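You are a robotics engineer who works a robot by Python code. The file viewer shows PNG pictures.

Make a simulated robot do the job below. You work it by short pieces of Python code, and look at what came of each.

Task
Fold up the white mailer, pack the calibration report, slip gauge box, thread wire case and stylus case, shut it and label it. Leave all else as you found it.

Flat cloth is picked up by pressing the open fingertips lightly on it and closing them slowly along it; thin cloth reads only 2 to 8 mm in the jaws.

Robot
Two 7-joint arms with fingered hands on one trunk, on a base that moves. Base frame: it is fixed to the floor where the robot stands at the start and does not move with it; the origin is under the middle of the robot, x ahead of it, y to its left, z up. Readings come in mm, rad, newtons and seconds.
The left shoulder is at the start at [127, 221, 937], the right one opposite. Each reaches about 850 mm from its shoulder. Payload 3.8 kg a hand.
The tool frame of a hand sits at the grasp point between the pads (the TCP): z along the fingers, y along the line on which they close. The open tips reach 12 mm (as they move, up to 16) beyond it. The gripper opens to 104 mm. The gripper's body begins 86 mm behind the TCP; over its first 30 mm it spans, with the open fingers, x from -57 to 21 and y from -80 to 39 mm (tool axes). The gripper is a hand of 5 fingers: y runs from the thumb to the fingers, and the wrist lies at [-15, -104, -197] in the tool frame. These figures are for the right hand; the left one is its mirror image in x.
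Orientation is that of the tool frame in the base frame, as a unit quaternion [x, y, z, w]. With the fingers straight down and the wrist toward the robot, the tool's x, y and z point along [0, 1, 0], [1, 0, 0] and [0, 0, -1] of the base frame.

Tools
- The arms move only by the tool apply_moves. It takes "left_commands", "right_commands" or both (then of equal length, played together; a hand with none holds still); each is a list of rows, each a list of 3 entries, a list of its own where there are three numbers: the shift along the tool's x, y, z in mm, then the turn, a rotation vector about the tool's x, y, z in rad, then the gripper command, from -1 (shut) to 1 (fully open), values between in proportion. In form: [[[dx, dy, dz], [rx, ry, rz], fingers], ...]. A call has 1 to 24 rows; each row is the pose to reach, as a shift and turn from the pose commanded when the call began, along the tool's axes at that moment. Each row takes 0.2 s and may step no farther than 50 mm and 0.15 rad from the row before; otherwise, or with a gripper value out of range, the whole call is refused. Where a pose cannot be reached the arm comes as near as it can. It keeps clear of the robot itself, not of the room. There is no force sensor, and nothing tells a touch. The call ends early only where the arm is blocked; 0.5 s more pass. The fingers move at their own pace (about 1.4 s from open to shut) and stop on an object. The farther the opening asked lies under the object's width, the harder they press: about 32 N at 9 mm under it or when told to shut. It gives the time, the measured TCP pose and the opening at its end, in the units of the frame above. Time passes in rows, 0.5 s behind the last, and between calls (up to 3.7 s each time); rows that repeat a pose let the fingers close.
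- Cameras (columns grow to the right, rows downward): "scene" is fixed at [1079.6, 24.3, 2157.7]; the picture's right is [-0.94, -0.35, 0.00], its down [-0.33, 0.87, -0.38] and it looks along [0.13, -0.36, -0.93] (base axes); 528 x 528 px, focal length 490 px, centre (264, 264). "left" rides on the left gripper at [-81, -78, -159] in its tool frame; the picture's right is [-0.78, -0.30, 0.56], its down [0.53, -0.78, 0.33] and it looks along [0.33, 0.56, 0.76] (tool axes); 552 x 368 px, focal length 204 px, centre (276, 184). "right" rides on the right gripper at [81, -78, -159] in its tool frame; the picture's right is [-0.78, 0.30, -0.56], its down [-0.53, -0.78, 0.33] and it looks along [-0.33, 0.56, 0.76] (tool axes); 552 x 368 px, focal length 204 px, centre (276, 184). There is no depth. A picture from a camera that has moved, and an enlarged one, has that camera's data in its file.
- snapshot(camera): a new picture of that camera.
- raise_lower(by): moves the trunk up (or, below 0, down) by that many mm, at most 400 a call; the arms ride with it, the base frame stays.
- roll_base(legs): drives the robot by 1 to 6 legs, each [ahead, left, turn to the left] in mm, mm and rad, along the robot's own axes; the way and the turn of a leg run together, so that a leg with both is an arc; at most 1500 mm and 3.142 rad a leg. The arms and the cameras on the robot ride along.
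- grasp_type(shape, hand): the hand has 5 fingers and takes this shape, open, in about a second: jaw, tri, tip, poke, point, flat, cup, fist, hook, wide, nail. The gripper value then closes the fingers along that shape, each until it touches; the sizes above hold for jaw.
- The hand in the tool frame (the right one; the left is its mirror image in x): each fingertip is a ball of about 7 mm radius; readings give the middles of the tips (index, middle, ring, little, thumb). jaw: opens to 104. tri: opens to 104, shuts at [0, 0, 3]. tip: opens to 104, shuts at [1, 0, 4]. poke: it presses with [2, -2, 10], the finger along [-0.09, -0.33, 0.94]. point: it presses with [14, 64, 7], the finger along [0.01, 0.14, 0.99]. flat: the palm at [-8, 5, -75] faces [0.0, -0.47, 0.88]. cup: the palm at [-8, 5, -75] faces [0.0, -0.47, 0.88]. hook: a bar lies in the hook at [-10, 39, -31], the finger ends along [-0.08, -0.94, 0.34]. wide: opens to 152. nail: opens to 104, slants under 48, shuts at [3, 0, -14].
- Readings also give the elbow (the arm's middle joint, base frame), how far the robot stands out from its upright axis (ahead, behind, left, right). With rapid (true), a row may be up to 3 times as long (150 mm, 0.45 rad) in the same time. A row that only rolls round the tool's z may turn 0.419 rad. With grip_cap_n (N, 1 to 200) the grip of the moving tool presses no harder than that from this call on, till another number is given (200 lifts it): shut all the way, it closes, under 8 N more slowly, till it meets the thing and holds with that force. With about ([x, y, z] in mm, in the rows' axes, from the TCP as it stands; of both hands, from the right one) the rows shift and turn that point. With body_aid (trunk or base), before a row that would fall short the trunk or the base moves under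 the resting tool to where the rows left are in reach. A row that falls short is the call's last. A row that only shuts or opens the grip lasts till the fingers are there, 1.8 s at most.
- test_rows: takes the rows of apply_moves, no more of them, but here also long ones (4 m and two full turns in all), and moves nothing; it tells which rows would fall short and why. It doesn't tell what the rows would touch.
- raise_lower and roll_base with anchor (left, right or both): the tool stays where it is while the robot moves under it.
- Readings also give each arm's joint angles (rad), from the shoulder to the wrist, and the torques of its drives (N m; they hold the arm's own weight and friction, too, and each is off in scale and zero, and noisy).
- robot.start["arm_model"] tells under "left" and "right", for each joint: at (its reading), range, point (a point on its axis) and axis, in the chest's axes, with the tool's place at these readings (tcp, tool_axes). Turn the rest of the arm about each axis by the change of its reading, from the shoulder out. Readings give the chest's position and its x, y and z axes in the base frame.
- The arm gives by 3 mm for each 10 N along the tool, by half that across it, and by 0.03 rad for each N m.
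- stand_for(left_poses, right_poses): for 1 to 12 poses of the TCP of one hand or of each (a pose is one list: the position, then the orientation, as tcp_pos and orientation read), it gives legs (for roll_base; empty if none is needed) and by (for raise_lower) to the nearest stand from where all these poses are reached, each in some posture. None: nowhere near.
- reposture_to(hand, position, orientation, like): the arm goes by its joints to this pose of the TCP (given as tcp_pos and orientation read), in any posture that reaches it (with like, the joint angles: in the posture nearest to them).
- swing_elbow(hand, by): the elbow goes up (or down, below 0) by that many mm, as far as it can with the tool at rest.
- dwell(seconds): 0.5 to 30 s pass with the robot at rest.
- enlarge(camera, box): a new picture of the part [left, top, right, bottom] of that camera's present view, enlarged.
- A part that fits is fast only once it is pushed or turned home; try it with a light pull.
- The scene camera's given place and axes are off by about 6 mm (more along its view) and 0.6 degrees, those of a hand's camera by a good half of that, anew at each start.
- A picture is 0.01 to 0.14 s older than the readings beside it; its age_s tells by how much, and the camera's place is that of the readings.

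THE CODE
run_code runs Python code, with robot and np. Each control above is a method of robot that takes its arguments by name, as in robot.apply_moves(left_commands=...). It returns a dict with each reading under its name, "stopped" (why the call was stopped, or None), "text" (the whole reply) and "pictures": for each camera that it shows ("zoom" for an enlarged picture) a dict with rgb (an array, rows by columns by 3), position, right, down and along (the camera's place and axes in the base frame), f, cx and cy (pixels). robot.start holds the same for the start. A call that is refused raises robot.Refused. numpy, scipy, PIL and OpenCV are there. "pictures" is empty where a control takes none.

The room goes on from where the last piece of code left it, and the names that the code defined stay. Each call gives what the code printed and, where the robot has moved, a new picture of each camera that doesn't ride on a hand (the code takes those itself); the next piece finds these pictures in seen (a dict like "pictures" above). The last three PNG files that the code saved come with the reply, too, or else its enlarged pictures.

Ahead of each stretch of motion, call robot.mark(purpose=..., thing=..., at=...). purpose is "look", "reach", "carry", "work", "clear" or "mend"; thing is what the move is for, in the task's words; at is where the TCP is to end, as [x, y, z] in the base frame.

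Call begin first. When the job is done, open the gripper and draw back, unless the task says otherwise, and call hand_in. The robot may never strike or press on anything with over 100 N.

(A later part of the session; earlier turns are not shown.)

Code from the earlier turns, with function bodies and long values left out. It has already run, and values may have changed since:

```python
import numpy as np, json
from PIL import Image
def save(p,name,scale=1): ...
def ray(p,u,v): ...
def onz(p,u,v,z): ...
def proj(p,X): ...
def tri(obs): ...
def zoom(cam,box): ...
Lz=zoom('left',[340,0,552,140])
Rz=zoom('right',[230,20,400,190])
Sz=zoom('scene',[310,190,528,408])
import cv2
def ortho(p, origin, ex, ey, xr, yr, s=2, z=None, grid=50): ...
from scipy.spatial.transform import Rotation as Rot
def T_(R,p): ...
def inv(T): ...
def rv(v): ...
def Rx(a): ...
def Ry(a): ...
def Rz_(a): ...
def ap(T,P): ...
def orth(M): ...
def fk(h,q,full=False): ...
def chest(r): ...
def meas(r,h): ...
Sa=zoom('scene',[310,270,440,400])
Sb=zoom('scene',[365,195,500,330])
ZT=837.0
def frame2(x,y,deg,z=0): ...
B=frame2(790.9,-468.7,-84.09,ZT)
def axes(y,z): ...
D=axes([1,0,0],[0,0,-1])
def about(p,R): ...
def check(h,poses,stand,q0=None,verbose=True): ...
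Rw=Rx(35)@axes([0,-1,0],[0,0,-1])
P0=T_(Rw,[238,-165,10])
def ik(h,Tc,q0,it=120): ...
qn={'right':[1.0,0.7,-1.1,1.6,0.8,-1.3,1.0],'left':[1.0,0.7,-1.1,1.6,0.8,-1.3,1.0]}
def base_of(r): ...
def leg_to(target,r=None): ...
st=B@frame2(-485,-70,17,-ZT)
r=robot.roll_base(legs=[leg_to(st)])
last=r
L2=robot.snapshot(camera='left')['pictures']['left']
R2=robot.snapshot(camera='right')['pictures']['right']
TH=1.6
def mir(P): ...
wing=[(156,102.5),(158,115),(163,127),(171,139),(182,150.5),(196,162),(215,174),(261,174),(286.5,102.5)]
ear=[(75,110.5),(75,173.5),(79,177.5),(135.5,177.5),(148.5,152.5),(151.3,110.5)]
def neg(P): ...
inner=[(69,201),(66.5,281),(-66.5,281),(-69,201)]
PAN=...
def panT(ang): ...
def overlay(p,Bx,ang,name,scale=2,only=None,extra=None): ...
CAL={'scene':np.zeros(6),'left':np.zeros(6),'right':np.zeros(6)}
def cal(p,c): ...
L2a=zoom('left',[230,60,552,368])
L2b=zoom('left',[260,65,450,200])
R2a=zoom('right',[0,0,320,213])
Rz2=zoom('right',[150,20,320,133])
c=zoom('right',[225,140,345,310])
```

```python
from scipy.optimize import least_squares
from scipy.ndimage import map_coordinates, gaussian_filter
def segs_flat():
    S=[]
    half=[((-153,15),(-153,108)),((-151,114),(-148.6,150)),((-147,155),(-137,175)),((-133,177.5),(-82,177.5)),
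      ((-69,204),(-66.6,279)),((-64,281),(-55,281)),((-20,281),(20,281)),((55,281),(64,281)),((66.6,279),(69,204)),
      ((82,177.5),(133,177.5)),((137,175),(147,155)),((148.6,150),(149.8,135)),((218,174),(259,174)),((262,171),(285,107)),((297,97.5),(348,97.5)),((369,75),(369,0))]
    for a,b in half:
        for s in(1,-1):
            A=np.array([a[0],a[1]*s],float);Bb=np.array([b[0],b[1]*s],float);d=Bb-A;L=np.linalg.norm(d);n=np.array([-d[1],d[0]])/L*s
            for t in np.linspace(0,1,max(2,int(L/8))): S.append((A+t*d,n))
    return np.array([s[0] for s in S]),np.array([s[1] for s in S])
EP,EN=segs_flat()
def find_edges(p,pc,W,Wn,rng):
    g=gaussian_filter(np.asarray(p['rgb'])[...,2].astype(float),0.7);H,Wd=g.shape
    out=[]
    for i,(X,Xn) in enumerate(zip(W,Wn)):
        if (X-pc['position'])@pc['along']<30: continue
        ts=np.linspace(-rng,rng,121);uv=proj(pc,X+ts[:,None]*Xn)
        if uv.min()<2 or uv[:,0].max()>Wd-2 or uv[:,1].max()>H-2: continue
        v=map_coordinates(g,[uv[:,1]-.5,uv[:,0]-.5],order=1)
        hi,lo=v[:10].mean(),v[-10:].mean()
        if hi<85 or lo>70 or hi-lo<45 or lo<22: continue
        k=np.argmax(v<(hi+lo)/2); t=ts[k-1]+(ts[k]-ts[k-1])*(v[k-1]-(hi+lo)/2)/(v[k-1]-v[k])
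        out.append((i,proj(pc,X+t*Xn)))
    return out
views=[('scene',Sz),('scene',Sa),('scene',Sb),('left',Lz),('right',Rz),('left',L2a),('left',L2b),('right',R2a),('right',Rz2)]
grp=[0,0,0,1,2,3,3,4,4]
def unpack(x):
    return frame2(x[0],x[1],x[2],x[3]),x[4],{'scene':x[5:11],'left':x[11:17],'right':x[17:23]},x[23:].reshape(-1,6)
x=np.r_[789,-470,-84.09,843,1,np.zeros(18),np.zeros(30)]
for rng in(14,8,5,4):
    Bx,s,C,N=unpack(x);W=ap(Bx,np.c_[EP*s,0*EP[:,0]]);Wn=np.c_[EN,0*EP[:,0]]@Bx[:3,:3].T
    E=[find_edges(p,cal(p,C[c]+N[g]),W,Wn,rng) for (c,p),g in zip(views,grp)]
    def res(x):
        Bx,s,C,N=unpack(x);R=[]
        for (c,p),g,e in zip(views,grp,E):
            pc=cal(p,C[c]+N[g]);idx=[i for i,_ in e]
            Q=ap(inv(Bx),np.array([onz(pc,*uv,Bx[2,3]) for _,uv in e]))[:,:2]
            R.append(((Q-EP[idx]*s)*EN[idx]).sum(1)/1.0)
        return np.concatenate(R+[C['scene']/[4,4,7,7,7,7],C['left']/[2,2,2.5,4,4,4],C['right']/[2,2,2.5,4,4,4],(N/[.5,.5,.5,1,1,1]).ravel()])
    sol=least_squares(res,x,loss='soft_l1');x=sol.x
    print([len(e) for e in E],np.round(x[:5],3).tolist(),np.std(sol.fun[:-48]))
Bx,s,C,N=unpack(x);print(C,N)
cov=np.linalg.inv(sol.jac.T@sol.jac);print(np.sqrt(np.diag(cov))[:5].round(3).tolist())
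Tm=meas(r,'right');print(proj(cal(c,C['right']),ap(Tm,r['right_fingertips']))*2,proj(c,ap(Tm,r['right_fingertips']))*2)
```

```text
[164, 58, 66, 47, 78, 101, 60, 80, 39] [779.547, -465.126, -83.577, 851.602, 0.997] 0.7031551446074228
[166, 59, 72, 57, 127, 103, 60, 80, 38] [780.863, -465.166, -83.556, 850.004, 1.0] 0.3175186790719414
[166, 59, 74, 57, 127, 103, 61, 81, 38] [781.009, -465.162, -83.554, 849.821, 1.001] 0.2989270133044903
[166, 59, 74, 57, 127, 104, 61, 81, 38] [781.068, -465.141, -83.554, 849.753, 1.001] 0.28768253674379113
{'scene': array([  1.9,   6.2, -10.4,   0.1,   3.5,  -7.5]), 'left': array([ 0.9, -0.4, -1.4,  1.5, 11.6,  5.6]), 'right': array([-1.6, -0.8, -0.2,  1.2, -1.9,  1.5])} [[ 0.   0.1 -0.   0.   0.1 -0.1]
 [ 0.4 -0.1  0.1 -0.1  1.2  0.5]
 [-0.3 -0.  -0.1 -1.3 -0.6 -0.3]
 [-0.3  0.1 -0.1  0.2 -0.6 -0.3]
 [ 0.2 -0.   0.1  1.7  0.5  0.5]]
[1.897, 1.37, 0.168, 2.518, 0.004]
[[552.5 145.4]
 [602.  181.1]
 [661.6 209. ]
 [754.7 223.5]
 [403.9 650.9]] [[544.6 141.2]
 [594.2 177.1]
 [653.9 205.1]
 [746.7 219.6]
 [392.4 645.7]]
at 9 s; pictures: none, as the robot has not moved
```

```python
from scipy.spatial.transform import Slerp
CAL.update({k:v.copy() for k,v in C.items()})
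ZT=848.2;B=frame2(x[0],x[1],x[2],ZT);B0=B.copy()
CMD={h:meas(last,h) for h in('left','right')};GR={'left':1.0,'right':1.0}
def sync(*hs):
    for h in hs or('left','right'): CMD[h]=meas(last,h)
def G(w): return float(np.clip(w/52.-1,-1,1))
def dist(A,Bq): return np.linalg.norm(A[:3,3]-Bq[:3,3]),np.linalg.norm(Rot.from_matrix(A[:3,:3].T@Bq[:3,:3]).as_rotvec())
def lerp(A,Bq,t): return T_(A[:3,:3]@rv(t*Rot.from_matrix(A[:3,:3].T@Bq[:3,:3]).as_rotvec()),A[:3,3]*(1-t)+Bq[:3,3]*t)
def path(h,wps,v=40,w=0.13,F=None,start=None,g0=None):
    # wps: (pose in frame F, grip[, mm per row]) ; gives world poses, one per row
    F=B if F is None else F
    P=[CMD[h] if start is None else start];g=[GR[h] if g0 is None else g0];c=[0]
    for wp in wps:
        P.append(F@wp[0]);g.append(g[-1] if len(wp)<2 or wp[1] is None else wp[1])
        d,a=dist(P[-2],P[-1]);vv=wp[2] if len(wp)>2 else v
        c.append(c[-1]+max(d/vv,a/w,abs(g[-1]-g[-2])/0.3,1e-3))
    n=max(1,int(np.ceil(c[-1]-1e-6)));out=[]
    for t in np.linspace(0,c[-1],n+1)[1:]:
        k=min(max(np.searchsorted(c,t-1e-9),1),len(c)-1);s=(t-c[k-1])/(c[k]-c[k-1])
        out.append((lerp(P[k-1],P[k],s),g[k-1]*(1-s)+g[k]*s))
    return out
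def rows(T0,pl):
    R=[]
    for P,g in pl:
        d=inv(T0)@P;R.append([d[:3,3].tolist(),Rot.from_matrix(d[:3,:3]).as_rotvec().tolist(),float(np.clip(g,-1,1))])
    return R
def pad(L,R):
    n=max(len(L or[]),len(R or[]))
    return [None if p is None else p+[p[-1]]*(n-len(p)) for p in(L,R)]+[n]
def test(L=None,R=None):
    L,R,n=pad(L,R);k={}
    idx=np.unique(np.round(np.linspace(0,n-1,min(n,24))).astype(int)) if n>1 else [0]
    for h,p in(('left',L),('right',R)):
        if p: k[h+'_commands']=rows(CMD[h],[p[i] for i in idx])
    print(n,'rows:',robot.test_rows(**k)['text'])
def status(hs=('left','right')):
    for h in hs:
        M=meas(last,h);e=M[:3,3]-CMD[h][:3,3];Mb=inv(B)@M
        print(h,'tcpB',Mb[:3,3],'lag',B[:3,:3].T@e,'ang %.3f'%dist(M,CMD[h])[1],'w',last[h+'_grip_width'],'q',np.round(last[h+'_joint angles'],2).tolist(),'elb',ap(inv(B),last[h+'_elbow']))
        print('   tipsB',np.round(ap(Mb,last[h+'_fingertips']),1).tolist())
def go(L=None,R=None,quiet=False,**kw):
    global last
    L,R,n=pad(L,R);nch=int(np.ceil(n/24));cut=np.round(np.linspace(0,n,nch+1)).astype(int);ok=True
    for a,b in zip(cut[:-1],cut[1:]):
        k={h+'_commands':rows(CMD[h],p[a:b]) for h,p in(('left',L),('right',R)) if p}
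        last=robot.apply_moves(**k,**kw)
        for h,p in(('left',L),('right',R)):
            if p: CMD[h]=p[b-1][0];GR[h]=p[b-1][1]
        odd=[l for l in last['text'].split('\n') if not l.startswith(('t:','left_','right_','trunk travel','robot x','stands out','chest '))]
        if odd: print('NOTE',odd)
        if last['stopped'] or any('short' in l for l in odd): print('STOPPED',last['stopped']);ok=False;break
    if not quiet: status([h for h,p in(('left',L),('right',R)) if p])
    return ok
def mark(purpose,thing,P,F=None): robot.mark(purpose=purpose,thing=thing,at=[float(v) for v in ap(B if F is None else F,P[:3,3] if np.ndim(P)==2 else P)])
def snap(cam,box=None):
    p=zoom(cam,box) if box is not None else robot.snapshot(camera=cam)['pictures'][cam]
    return cal(p,cam)
def shape(h,s):
    global last
    last=robot.grasp_type(shape=s,hand=h);GR[h]=1.0;print(h,s,last[h+'_grip_width'],last[h+'_fingertips'])
mark('reach','white mailer',[238,-200,60])
shape('right','nail')
Rw=Rx(30)@axes([0,-1,0],[0,0,-1])
pr=path('right',[(T_(Rz_(-30)@D,[100,-300,150]),0),(T_(Rw,[225,-200,70]),G(35))])
pl=path('left',[(T_(D,[-45,-10,40]),G(60))])
test(pl,pr)
status()
```

```text
right nail 103.7 [[-0.8, 58.1, 1.5], [-8.5, -4.0, -46.2], [-24.0, -7.1, -51.4], [-37.1, -8.6, -57.5], [-0.1, -59.6, 2.2]]
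16 rows: right hand would fall short: row 16 (row 16: joint 1, 2 at its end (1 is at the shoulder); short by 20.0 mm and 0.122 rad; another posture of the arm reaches the last pose; with body_aid the robot looks for a place from which the rows are in reach)
left fingertips at the last pose, as now bent (base frame): [[766.0, -479.0, 886.0], [783.0, -478.0, 885.0], [800.0, -477.0, 889.0], [814.0, -472.0, 908.0], [759.0, -362.0, 887.0]]
right fingertips at the last pose, as now bent (base frame): [[558.0, -717.0, 888.0], [587.0, -705.0, 961.0], [585.0, -690.0, 968.0], [582.0, -677.0, 973.0], [659.0, -706.0, 947.0]]
left tcpB [ 14.2  34.8 224.8] lag [-0.9 -1.2  1.9] ang 0.003 w 103.7 q [1.82, 0.34, -1.51, 1.77, 1.1, -1.56, 1.42] elb [-247.6  308.   395.5]
   tipsB [[71.0, 44.4, 221.4], [68.6, 62.1, 220.9], [63.5, 78.5, 224.8], [57.2, 91.5, 244.2], [-42.8, 18.3, 222.2]]
right tcpB [ -80.1 -377.2  174.2] lag [ 0.5 -1.6 -0.9] ang 0.002 w 103.7 q [-1.05, 0.82, 1.42, 2.48, 1.42, -1.26, 0.17] elb [-470.2 -526.5  266.5]
   tipsB [[-23.9, -362.2, 172.7], [-81.6, -386.4, 220.4], [-80.4, -402.2, 225.6], [-78.3, -415.2, 231.7], [-137.4, -393.4, 172.0]]
at 10 s; pictures: scene
```

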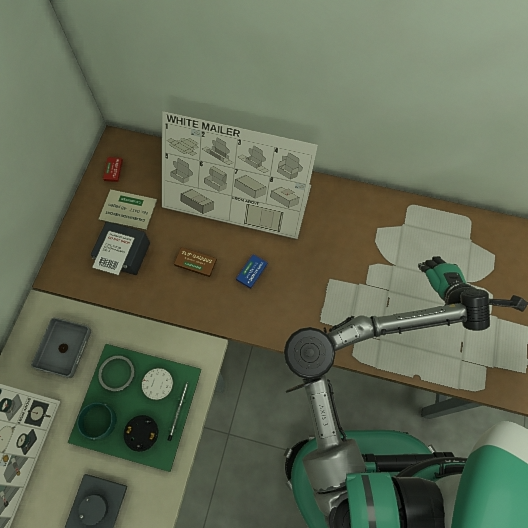

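```python
def ikB(h,P,q0): return ik(h,inv(chest(last))@B@P,q0,150)
def jpath(h,q1,n=9):
    q0=np.array(last[h+'_joint angles']);C_=inv(B)@chest(last)
    for t in np.linspace(0,1,n):
        T,pp,_=fk(h,q0+(q1-q0)*t,True);print(ap(C_,T[:3,3]),'elb',ap(C_,pp[3]),'wr',ap(C_,pp[5]))
Rw=Rx(30)@axes([0,-1,0],[0,0,-1])
Ph=T_(Rw,[190,-215,110])
for q0 in([1.27,0.5,-0.68,0.9,0.78,-1.67,1.86],[0.5,0.8,0.3,1.2,0.3,-1.6,1.8]):
    q,e=ikB('right',Ph,q0);print(q.round(2).tolist(),e);jpath('right',q)
print(ikB('right',T_(Rw,[228,-160,10]),q))
```

```text
[1.47, 0.79, -1.27, 1.13, 1.27, -1.72, 2.14] 1.4668482141890972e-15
[ -80.8 -374.9  174.6] elb [-470.1 -525.4  266.5] wr [-177.1 -417.8  371.8]
[ -51.8 -353.7  141.2] elb [-436.1 -512.9  212. ] wr [-136.2 -442.5  328.5]
[ -18.6 -308.8  111.6] elb [-387.9 -494.4  171.9] wr [ -83.8 -435.6  284. ]
[  13.8 -249.3   90.7] elb [-331.  -471.8  150.4] wr [ -25.9 -399.8  251.5]
[  41.7 -189.2   77.5] elb [-271.4 -447.4  149.1] wr [  29.2 -345.5  237.1]
[  67.2 -144.    68.6] elb [-215.3 -423.8  167.6] wr [  75.6 -287.4  240.1]
[  97.7 -127.7   64.2] elb [-168.1 -403.2  203.3] wr [ 113.3 -240.4  256.8]
[ 139.6 -150.3   72.9] elb [-133.6 -387.6  252.4] wr [ 145.9 -216.6  286.5]
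[ 190. -215.  110.] elb [-114.7 -378.2  310. ] wr [ 175.  -223.2  333.1]
[1.47, 0.79, -1.27, 1.13, 1.27, -1.72, 2.14] 9.975512077598005e-16
[ -80.8 -374.9  174.6] elb [-470.1 -525.4  266.5] wr [-177.1 -417.8  371.8]
[ -51.8 -353.8  141.3] elb [-436.1 -512.9  212. ] wr [-136.2 -442.5  328.5]
[ -18.6 -308.9  111.6] elb [-388.  -494.4  171.9] wr [ -83.9 -435.6  284. ]
[  13.8 -249.5   90.7] elb [-331.  -471.8  150.4] wr [ -25.9 -399.9  251.5]
[  41.7 -189.3   77.5] elb [-271.5 -447.4  149.1] wr [  29.2 -345.6  237.1]
[  67.3 -144.1   68.6] elb [-215.4 -423.8  167.6] wr [  75.6 -287.5  240.1]
[  97.7 -127.9   64.2] elb [-168.1 -403.2  203.3] wr [ 113.3 -240.5  256.9]
[ 139.7 -150.4   72.9] elb [-133.6 -387.6  252.3] wr [ 145.9 -216.7  286.5]
[ 190. -215.  110.] elb [-114.7 -378.2  309.9] wr [ 175.  -223.2  333.1]
(array([ 1.2,  0.3, -0.6,  0.6,  0.5, -1.6,  1.9]), np.float64(4.682743254346265e-16))
at 10 s; pictures: none, as the robot has not moved
```

```python
def repost(h,P,like=None,F=None):
    global last
    W=(B if F is None else F)@P;k={} if like is None else {'like':[float(v) for v in like]}
    last=robot.reposture_to(hand=h,position=W[:3,3].tolist(),orientation=Rot.from_matrix(W[:3,:3]).as_quat().tolist(),**k)
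    CMD[h]=W;print(last['stopped'],[l for l in last['text'].split('\n') if not l.startswith(('t:','left_','right_','trunk travel','robot x','stands out','chest '))]);status([h])
mark('reach','white mailer',Ph)
repost('right',Ph,like=[1.4,0.8,-1.15,1.13,1.2,-1.72,2.1])
sync('left')
pl=path('left',[(T_(D,[-45,-10,30]),G(60))])
pr=path('right',[(T_(Rw,[225,-190,55]),G(36))],v=20)
go(pl,pr)
Ra=snap('right');Rb=snap('right',[215,130,345,290]);La=snap('left')
overlay(Ra,B,{},'a.png');save(Rb,'b.png',2);overlay(La,B,{},'c.png')
print(last['right_fingertips'])
```

```text
None []
right tcpB [ 190.2 -216.4  108.8] lag [ 0.2 -1.4 -1.2] ang 0.004 w 103.7 q [1.37, 0.76, -1.09, 1.12, 1.15, -1.79, 2.11] elb [-113.3 -372.4  291.7]
   tipsB [[189.2, -266.0, 78.5], [181.3, -236.5, 151.4], [165.8, -237.9, 159.9], [154.8, -240.4, 167.0], [190.5, -163.1, 137.3]]
NOTE ["left joints allow a turn about the tool's z of: [3.84, -1.92]", "right joints allow a turn about the tool's z of: [0.175, -2.793]"]
left tcpB [-45.  -11.1  29.2] lag [ 0.  -1.1 -0.8] ang 0.006 w 55.3 q [1.53, 0.34, -1.8, 1.93, 0.69, -1.27, 1.52] elb [-246.4  310.7  300.7]
   tipsB [[-10.2, -17.8, 24.6], [-8.4, -0.3, 25.2], [-7.4, 14.7, 29.1], [-6.8, 31.4, 41.7], [-78.3, -11.3, 26.0]]
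right tcpB [ 224.  -189.4   53.6] lag [-1.   0.6 -1.4] ang 0.004 w 32.8 q [1.37, 0.55, -1.12, 0.78, 1.08, -1.65, 2.01] elb [ -96.9 -314.2  280.2]
   tipsB [[227.3, -214.4, 57.2], [215.7, -210.9, 98.0], [199.2, -212.8, 107.0], [188.9, -213.9, 112.6], [226.0, -178.2, 77.6]]
[[3.3, 19.8, -15.6], [-8.5, -3.6, -49.2], [-25.0, -6.4, -57.9], [-35.3, -8.2, -63.2], [1.9, -21.7, -15.2]]
at 16 s; pictures: scene, a.png, b.png, c.png
```

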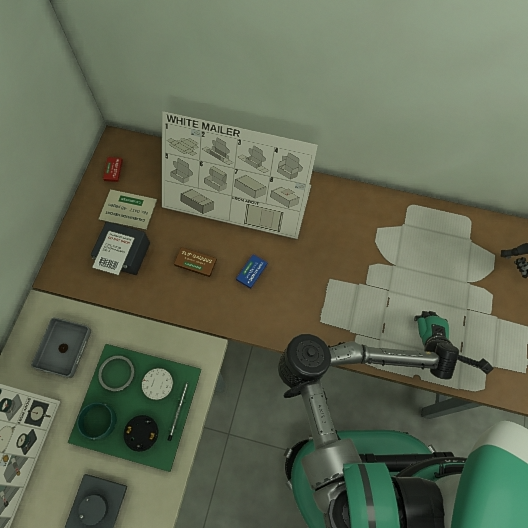

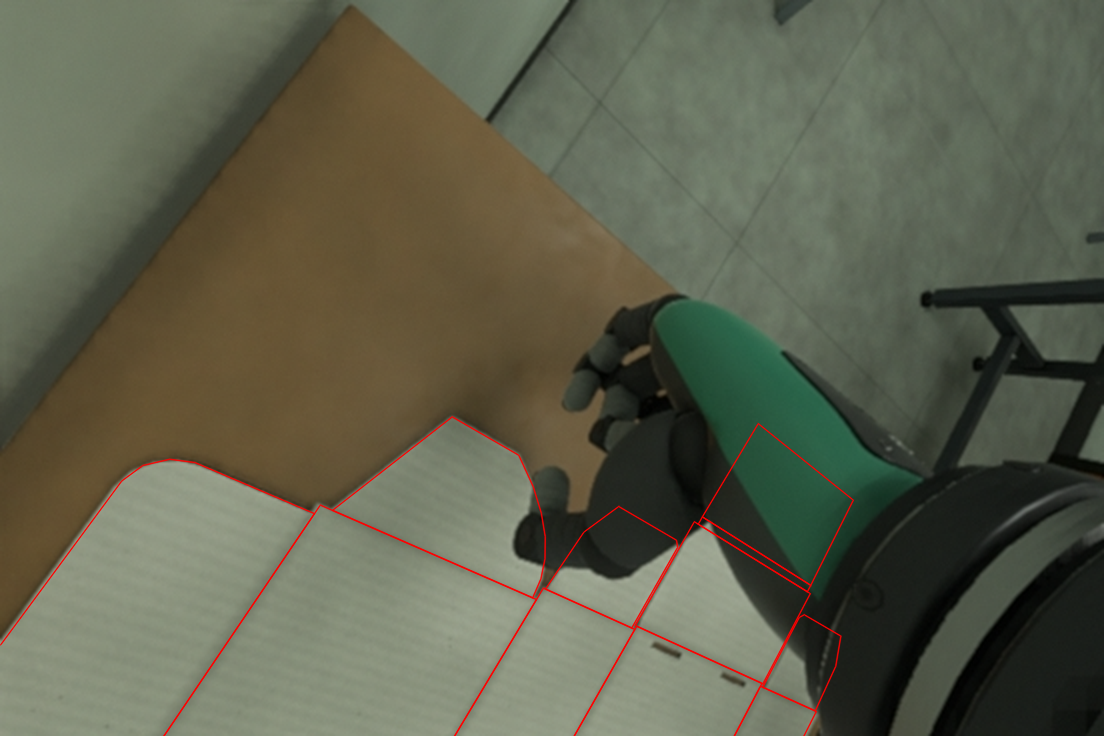

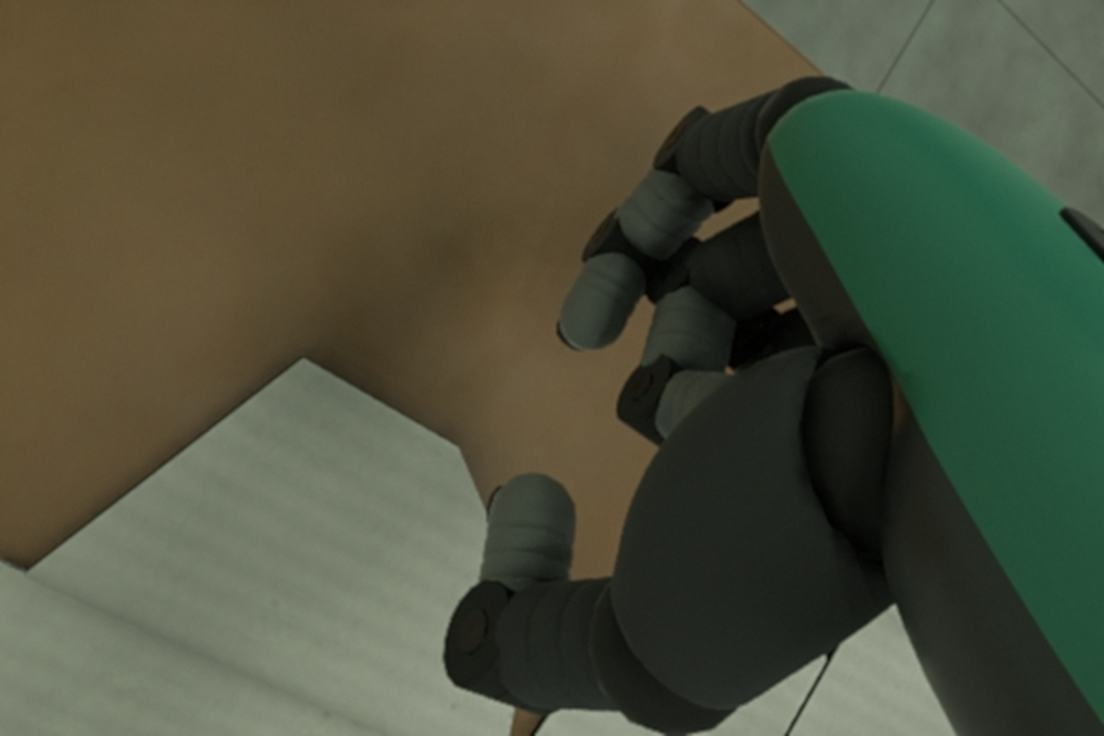

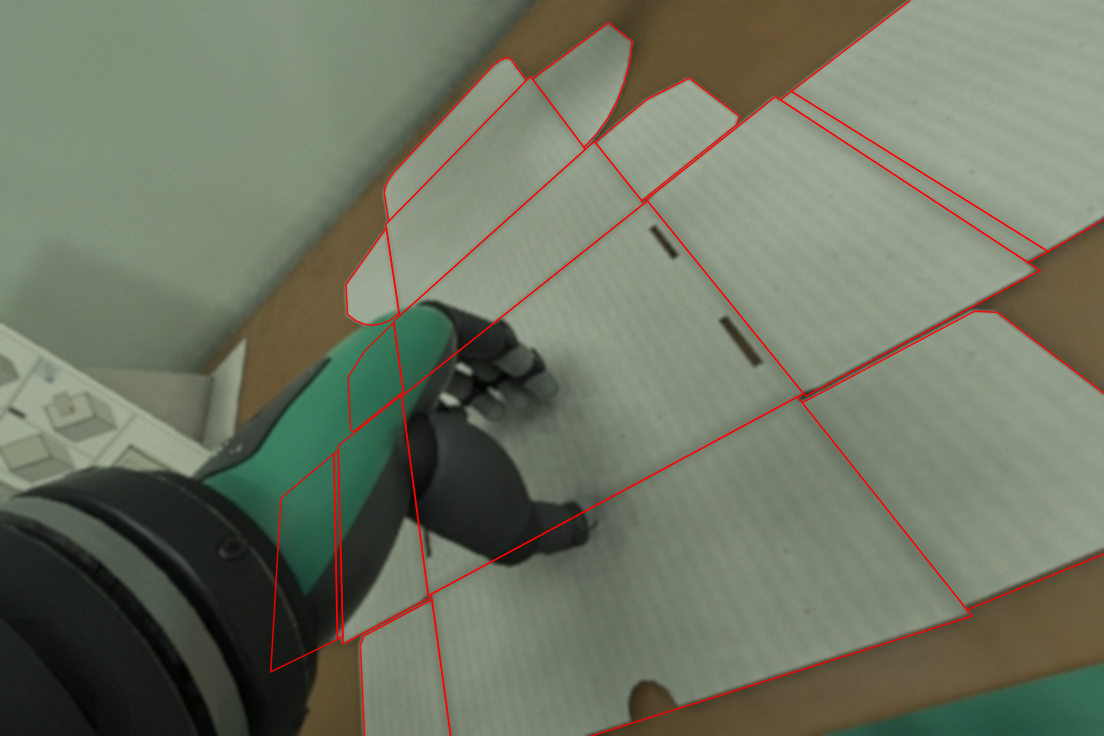

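```python
Tm=meas(last,'right')
Rc=snap('right',[250,150,342,212]);Rd=snap('right',[245,222,337,284])
Image.fromarray(ortho(Rb,ap(Tm,[3,0,0]),Tm[:3,1],-Tm[:3,2],(-80,80),(-15,90),s=6.5,grid=10)).save('a.png')
Se=snap('scene',[468,225,528,285]);save(Se,'b.png',2);print(proj(Se,ap(Tm,last['right_fingertips']))*2)
save(Rc,'c.png',2)
print('ladder foot',onz(Ra,927/2,298/2,0),onz(Ra,980/2,365/2,0),ap(inv(B),onz(Ra,927/2,298/2,0)))
```

```text
[[ 870.4  639.2]
 [ 971.5  599.5]
 [1007.7  675.8]
 [1029.6  724.4]
 [ 699.2  543. ]]
ladder foot [-783.9  651.4    0. ] [-840.3 1156.9    0. ] [-1285.2 -1429.7  -848.2]
at 16 s; pictures: a.png, b.png, c.png
```

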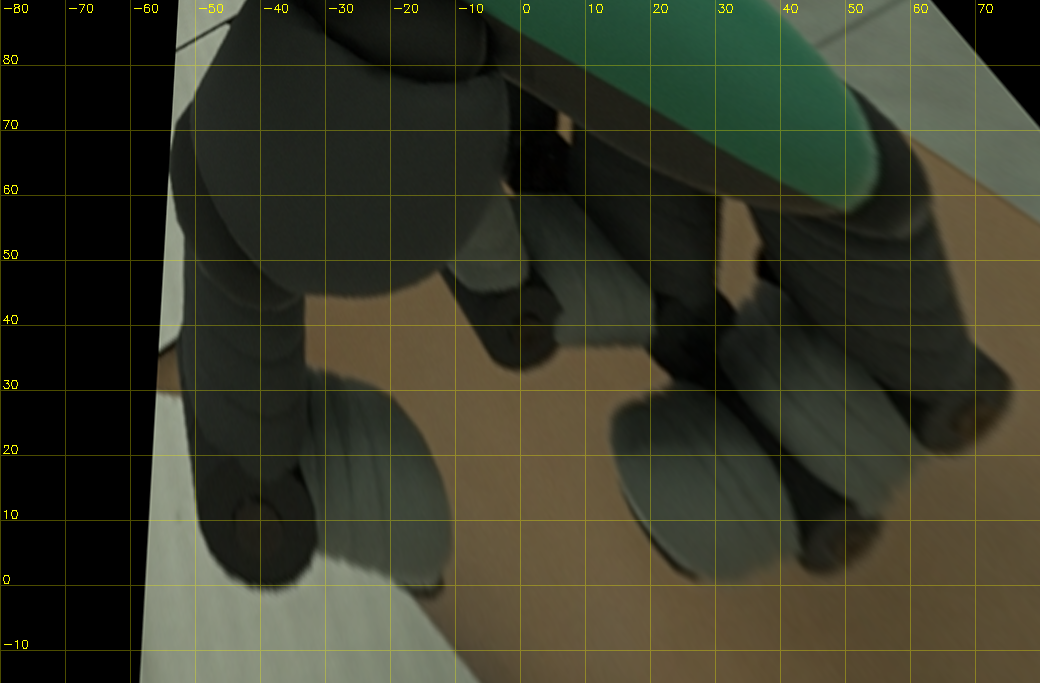

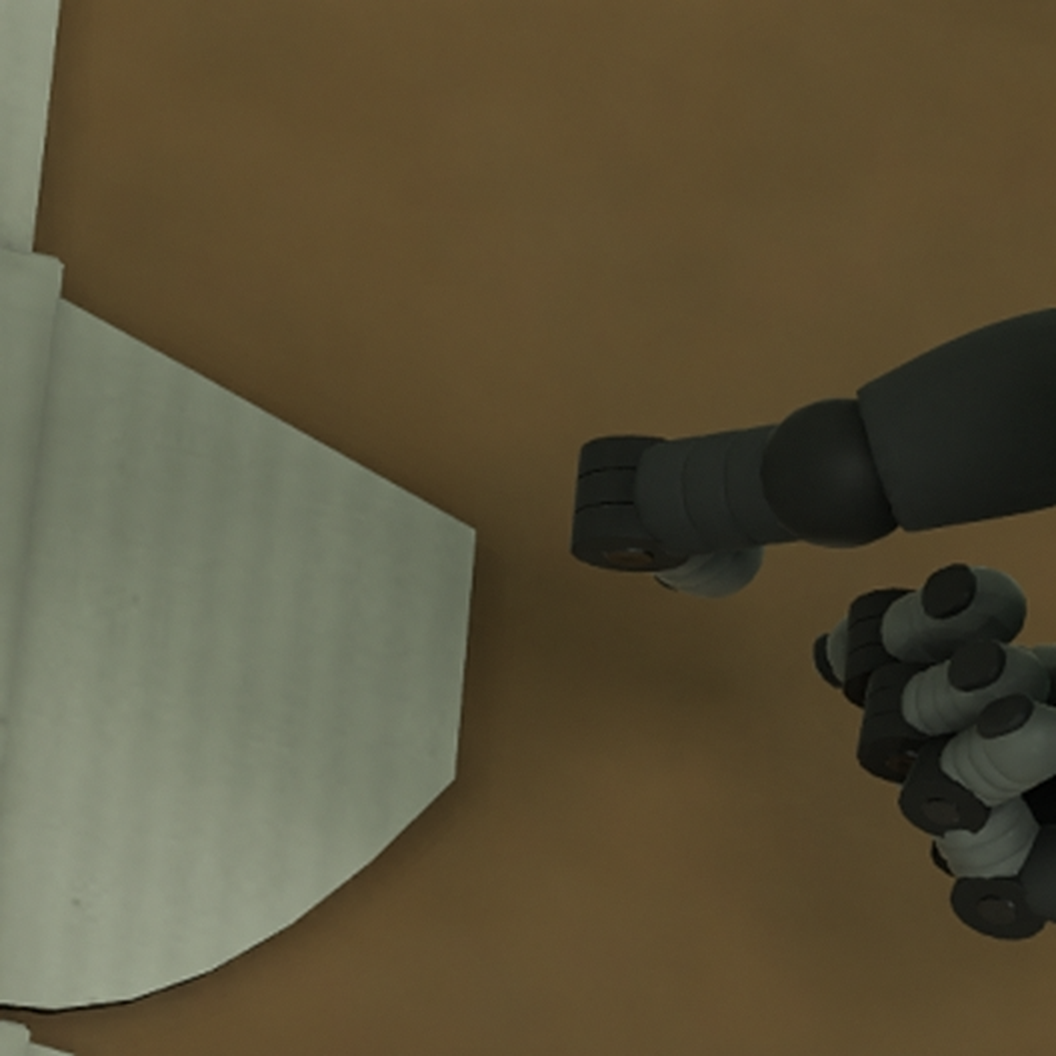

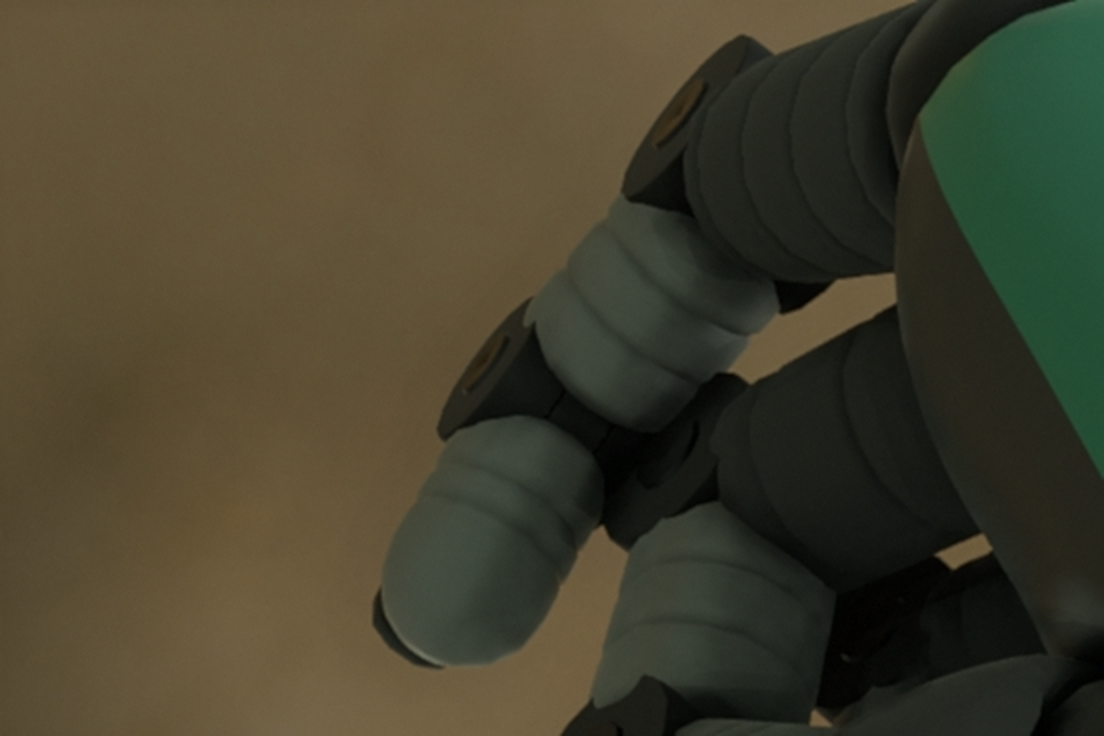

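```python
NI=np.array([3.3,13.3,-6.6]);NT=np.array([1.9,-15.2,-6.2])   # nail edges, right tool frame, opening 33
def at(R,ptool,pB): return T_(R,np.array(pB,float)-R@np.array(ptool,float))
q=np.array(last['right_joint angles'])
for lean,tilt,yaw in[(8,0,0),(8,6,0),(8,0,15),(8,0,25),(10,5,15)]:
    R_=Rz_(yaw)@Ry(-tilt)@Rx(lean)@axes([0,-1,0],[0,0,-1])
    P=at(R_,NI,[228,-178,0]);qq,e=ikB('right',P,q);print(lean,tilt,yaw,qq.round(2).tolist(),round(e,4));test(None,path('right',[(P,None)]))
print(ap(inv(B)@chest(last),[39.6,-221,0]))
Sf=snap('scene',[280,330,528,528]);save(Sf,'a.png',2)
```

```text
8 0 0 [1.37, 0.02, -0.38, 0.14, -0.11, -1.56, 1.92] 0.0168
3 rows: right hand would fall short: row 3 (row 3: the arm is stretched; short by 6.0 mm and 0.035 rad; the last pose is in reach with the trunk moved by -150.0 mm; with body_aid the robot looks for a place from which the rows are in reach)
right fingertips at the last pose, as now bent (base frame): [[622.0, -712.0, 857.0], [640.0, -698.0, 893.0], [640.0, -682.0, 901.0], [639.0, -671.0, 907.0], [662.0, -707.0, 862.0]]
8 6 0 [1.12, 0.08, -0.28, 0.6, -0.23, -1.69, 1.93] 0.0
4 rows: every row is in reach
right fingertips at the last pose, as now bent (base frame): [[622.0, -711.0, 857.0], [639.0, -694.0, 891.0], [639.0, -677.0, 898.0], [638.0, -665.0, 903.0], [662.0, -705.0, 862.0]]
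8 0 15 [1.13, 0.18, -0.52, 0.66, 0.03, -1.69, 1.71] 0.0
4 rows: every row is in reach
right fingertips at the last pose, as now bent (base frame): [[622.0, -714.0, 857.0], [636.0, -696.0, 893.0], [632.0, -681.0, 901.0], [628.0, -670.0, 907.0], [660.0, -699.0, 862.0]]
8 0 25 [1.07, 0.28, -0.63, 0.84, 0.15, -1.67, 1.6] 0.0
5 rows: every row is in reach
right fingertips at the last pose, as now bent (base frame): [[623.0, -716.0, 857.0], [633.0, -695.0, 893.0], [626.0, -681.0, 901.0], [621.0, -671.0, 907.0], [657.0, -694.0, 862.0]]
10 5 15 [1.02, 0.24, -0.49, 0.87, 0.05, -1.69, 1.74] 0.0
4 rows: every row is in reach
right fingertips at the last pose, as now bent (base frame): [[622.0, -714.0, 856.0], [633.0, -693.0, 892.0], [628.0, -677.0, 899.0], [624.0, -666.0, 904.0], [659.0, -697.0, 863.0]]
[-379.7 -256.7  345.2]
at 16 s; pictures: scene, a.png
```

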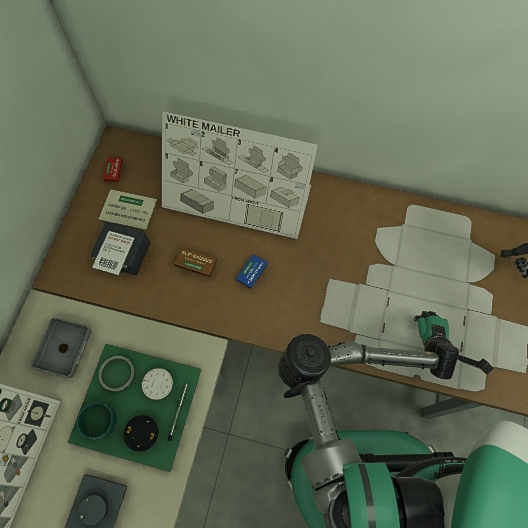

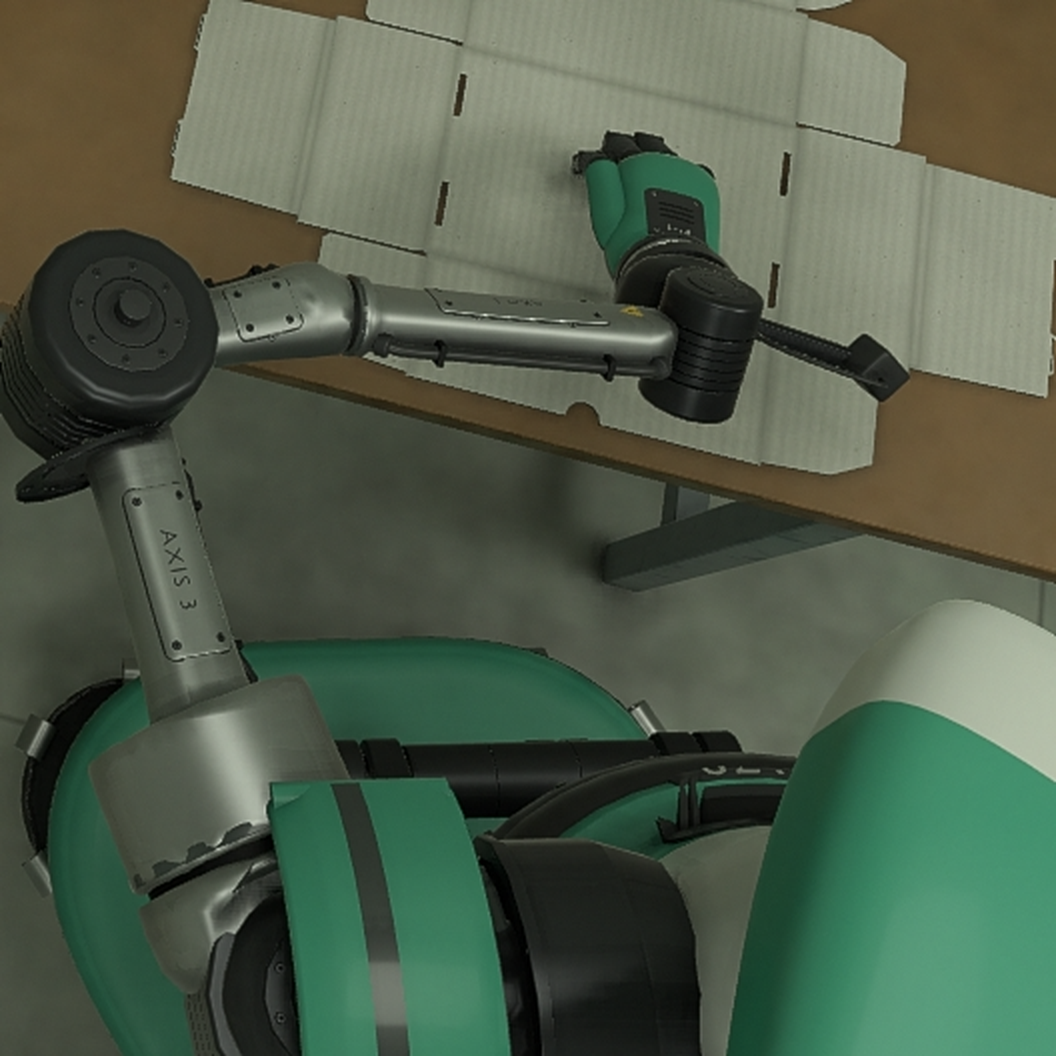

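```python
def status(hs=('left','right')):
    for h in hs:
        M=meas(last,h);e=M[:3,3]-CMD[h][:3,3];Mb=inv(B)@M
        print(h,'tcpB',Mb[:3,3],'lag',B[:3,:3].T@e,'rot',1000*B[:3,:3].T@Rot.from_matrix(M[:3,:3]@CMD[h][:3,:3].T).as_rotvec(),'w',last[h+'_grip_width'],'q',np.round(last[h+'_joint angles'],2).tolist(),'elb',ap(inv(B),last[h+'_elbow']))
        print('   tipsB',np.round(ap(Mb,last[h+'_fingertips']),1).tolist(),'\n   tipsT',[last[h+'_fingertips'][i] for i in(0,1,4)],'tau',last[h+'_joint torques'])
def odd_(t): return [l for l in t.split('\n') if not l.startswith(('t:','left_','right_','trunk travel','robot x','stands out','chest ','left joints allow','right joints allow'))]
def go(L=None,R=None,quiet=False,**kw):
    global last
    L,R,n=pad(L,R);nch=int(np.ceil(n/24));cut=np.round(np.linspace(0,n,nch+1)).astype(int);ok=True
    for a,b in zip(cut[:-1],cut[1:]):
        k={h+'_commands':rows(CMD[h],p[a:b]) for h,p in(('left',L),('right',R)) if p}
        last=robot.apply_moves(**k,**kw)
        for h,p in(('left',L),('right',R)):
            if p: CMD[h]=p[b-1][0];GR[h]=p[b-1][1]
        odd=odd_(last['text'])
        if odd: print('NOTE',odd)
        if last['stopped'] or any('short' in l for l in odd): print('STOPPED',last['stopped']);ok=False;break
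    if not quiet: status([h for h,p in(('left',L),('right',R)) if p])
    return ok
status()
Rn=Rz_(15)@Rx(8)@axes([0,-1,0],[0,0,-1])
pl=path('left',[(T_(D,[-45,-10,17]),None,10),(T_(D,[-45,-10,12.5]),None,3)])
pr=path('right',[(at(Rn,NI,[230,-184,8]),None,20),(at(Rn,NI,[230,-184,0]),None,4)])
mark('reach','white mailer',at(Rn,NI,[230,-184,0]))
go(pl,pr)
Rb=snap('right',[215,150,345,290]);overlay(Rb,B,{},'a.png')
Se=snap('scene',[440,215,528,303]);overlay(Se,B,{},'b.png')
```

```text
left tcpB [-45.  -11.1  29.2] lag [ 0.  -1.1 -0.8] rot [ 4.1  1.8 -4.5] w 55.3 q [1.53, 0.34, -1.8, 1.93, 0.69, -1.27, 1.52] elb [-246.4  310.7  300.7]
   tipsB [[-10.2, -17.8, 24.6], [-8.4, -0.3, 25.2], [-7.4, 14.7, 29.1], [-6.8, 31.4, 41.7], [-78.3, -11.3, 26.0]] 
   tipsT [[-6.6, 34.8, 4.5], [10.9, 36.5, 4.0], [-0.4, -33.3, 3.3]] tau [13.51, -0.43, 8.38, 0.0, -0.52, -0.17, -0.01]
right tcpB [ 224.  -189.4   53.6] lag [-1.   0.6 -1.4] rot [-0.5  3.6 -0.2] w 32.8 q [1.37, 0.55, -1.12, 0.78, 1.08, -1.65, 2.01] elb [ -96.9 -314.2  280.2]
   tipsB [[227.3, -214.4, 57.2], [215.7, -210.9, 98.0], [199.2, -212.8, 107.0], [188.9, -213.9, 112.6], [226.0, -178.2, 77.6]] 
   tipsT [[3.3, 19.8, -15.6], [-8.5, -3.6, -49.2], [1.9, -21.7, -15.2]] tau [15.8, 1.91, 5.37, 2.6, -0.17, -0.08, 0.03]
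left tcpB [-44.2  -9.5  16.5] lag [0.8 0.5 4. ] rot [ 1.7 -6.1 -6.5] w 59.5 q [1.52, 0.33, -1.82, 1.91, 0.66, -1.25, 1.53] elb [-248.7  307.9  296.9]
   tipsB [[-6.8, -15.7, 12.4], [-7.6, 1.2, 12.7], [-6.5, 16.3, 16.7], [-6.0, 33.0, 29.2], [-81.5, -9.4, 13.4]] 
   tipsT [[-6.0, 37.4, 4.3], [10.9, 36.5, 4.0], [-0.2, -37.3, 2.9]] tau [9.52, -1.36, 4.4, -0.17, 0.25, -0.28, 0.0]
right tcpB [ 223.9 -171.1   -1.6] lag [0.7 0.2 3.1] rot [-5.3 -5.2  0.2] w 36.2 q [1.36, 0.35, -1.34, 0.66, 0.81, -1.58, 1.93] elb [ -96.6 -256.3  264.5]
   tipsB [[233.2, -196.2, 9.1], [215.6, -175.4, 45.1], [199.7, -177.9, 52.9], [187.7, -180.4, 60.9], [219.3, -147.7, 16.4]] 
   tipsT [[2.6, 25.0, -14.1], [-8.9, -4.2, -46.6], [1.7, -26.0, -14.7]] tau [13.67, 0.59, 3.82, 1.43, -0.04, -0.05, -0.02]
at 18 s; pictures: scene, a.png, b.png
```

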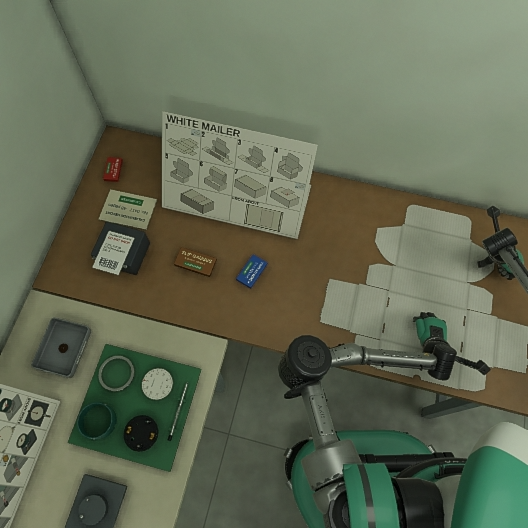

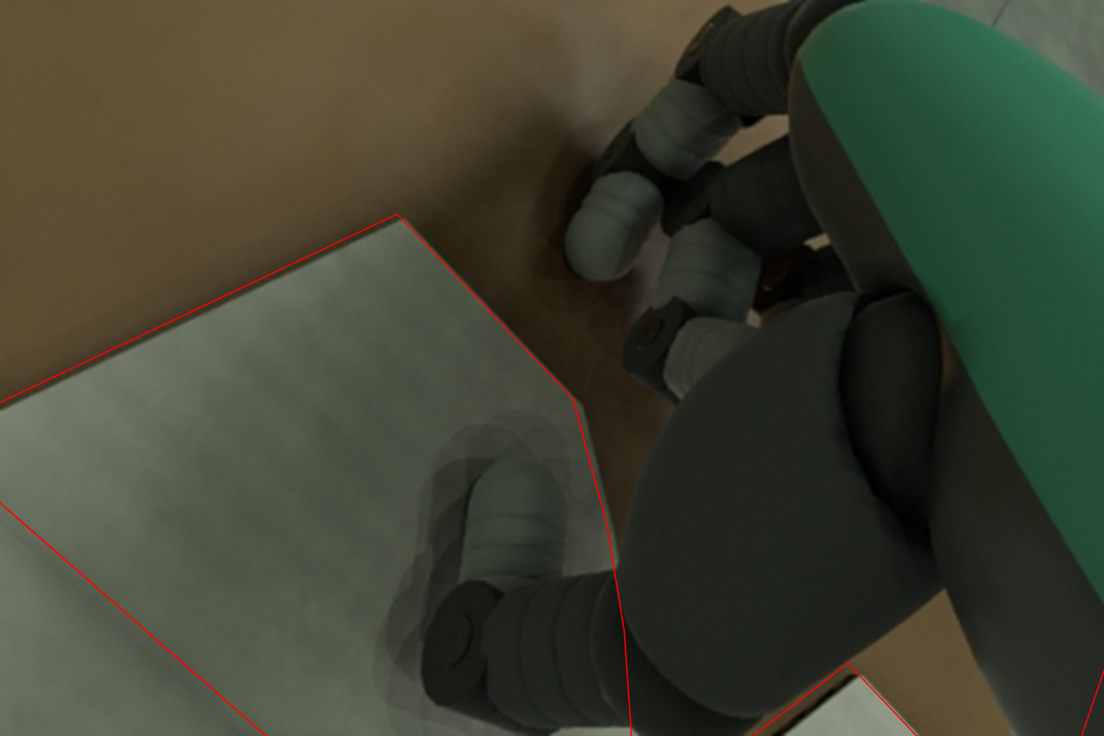

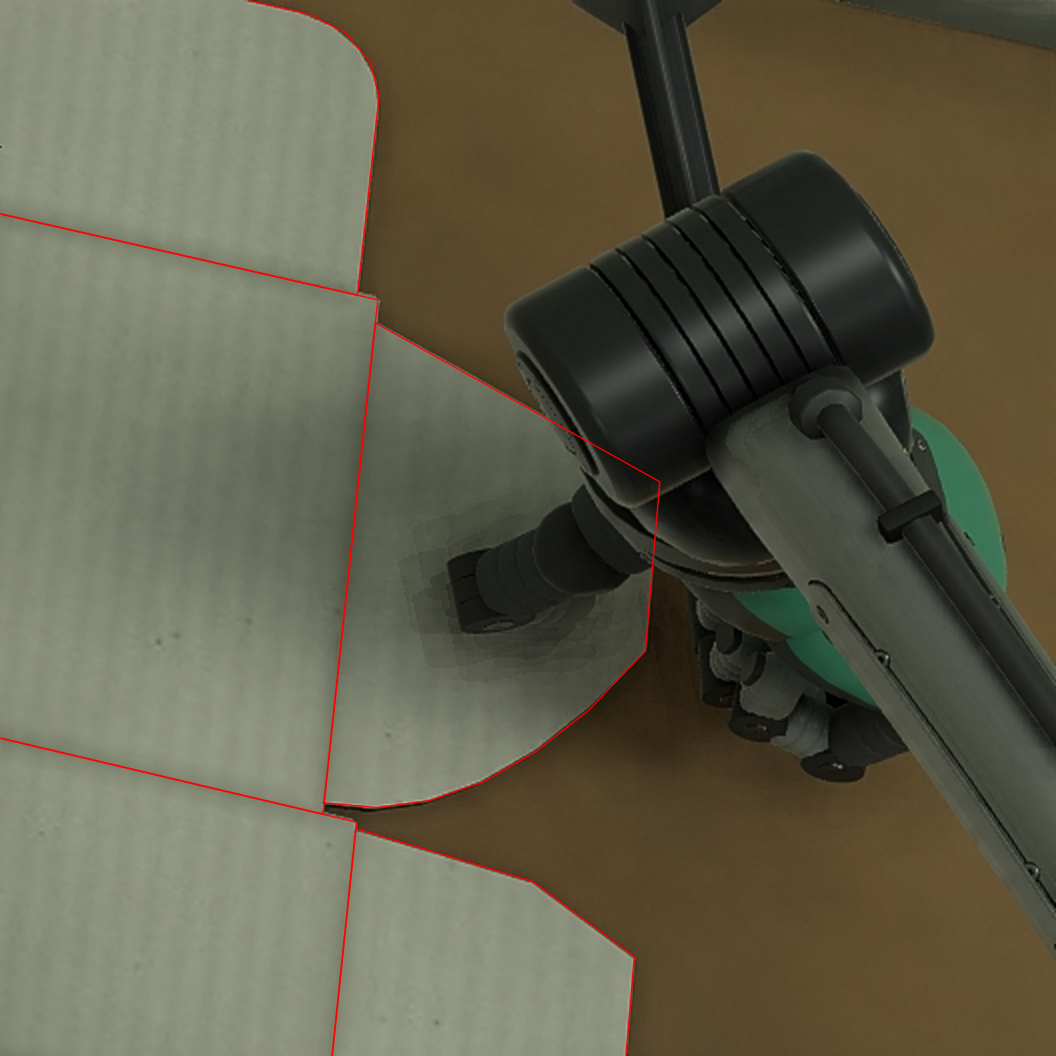

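```python
def look(cam,X,size=None,name=None,ang=None,scale=2,F=None):
    p=snap(cam);u=proj(p,ap(B if F is None else F,X));H,W=p['rgb'].shape[:2]
    w=size or W/6;h=w*H/W
    l=int(np.clip(u[0]-w/2,0,W-w));t=int(np.clip(u[1]-h/2,0,H-h))
    q=snap(cam,[l,t,l+w,t+h])
    if name:
        if ang is None: save(q,name,scale)
        else: overlay(q,B,ang,name,scale)
    return q
a=look('left',[230,-185,10],60,'a.png');b=look('right',[230,-185,5],60,'b.png');c=look('left',[-45,-10,5],150,'c.png')
```

```text
at 18 s; pictures: a.png, b.png, c.png
```

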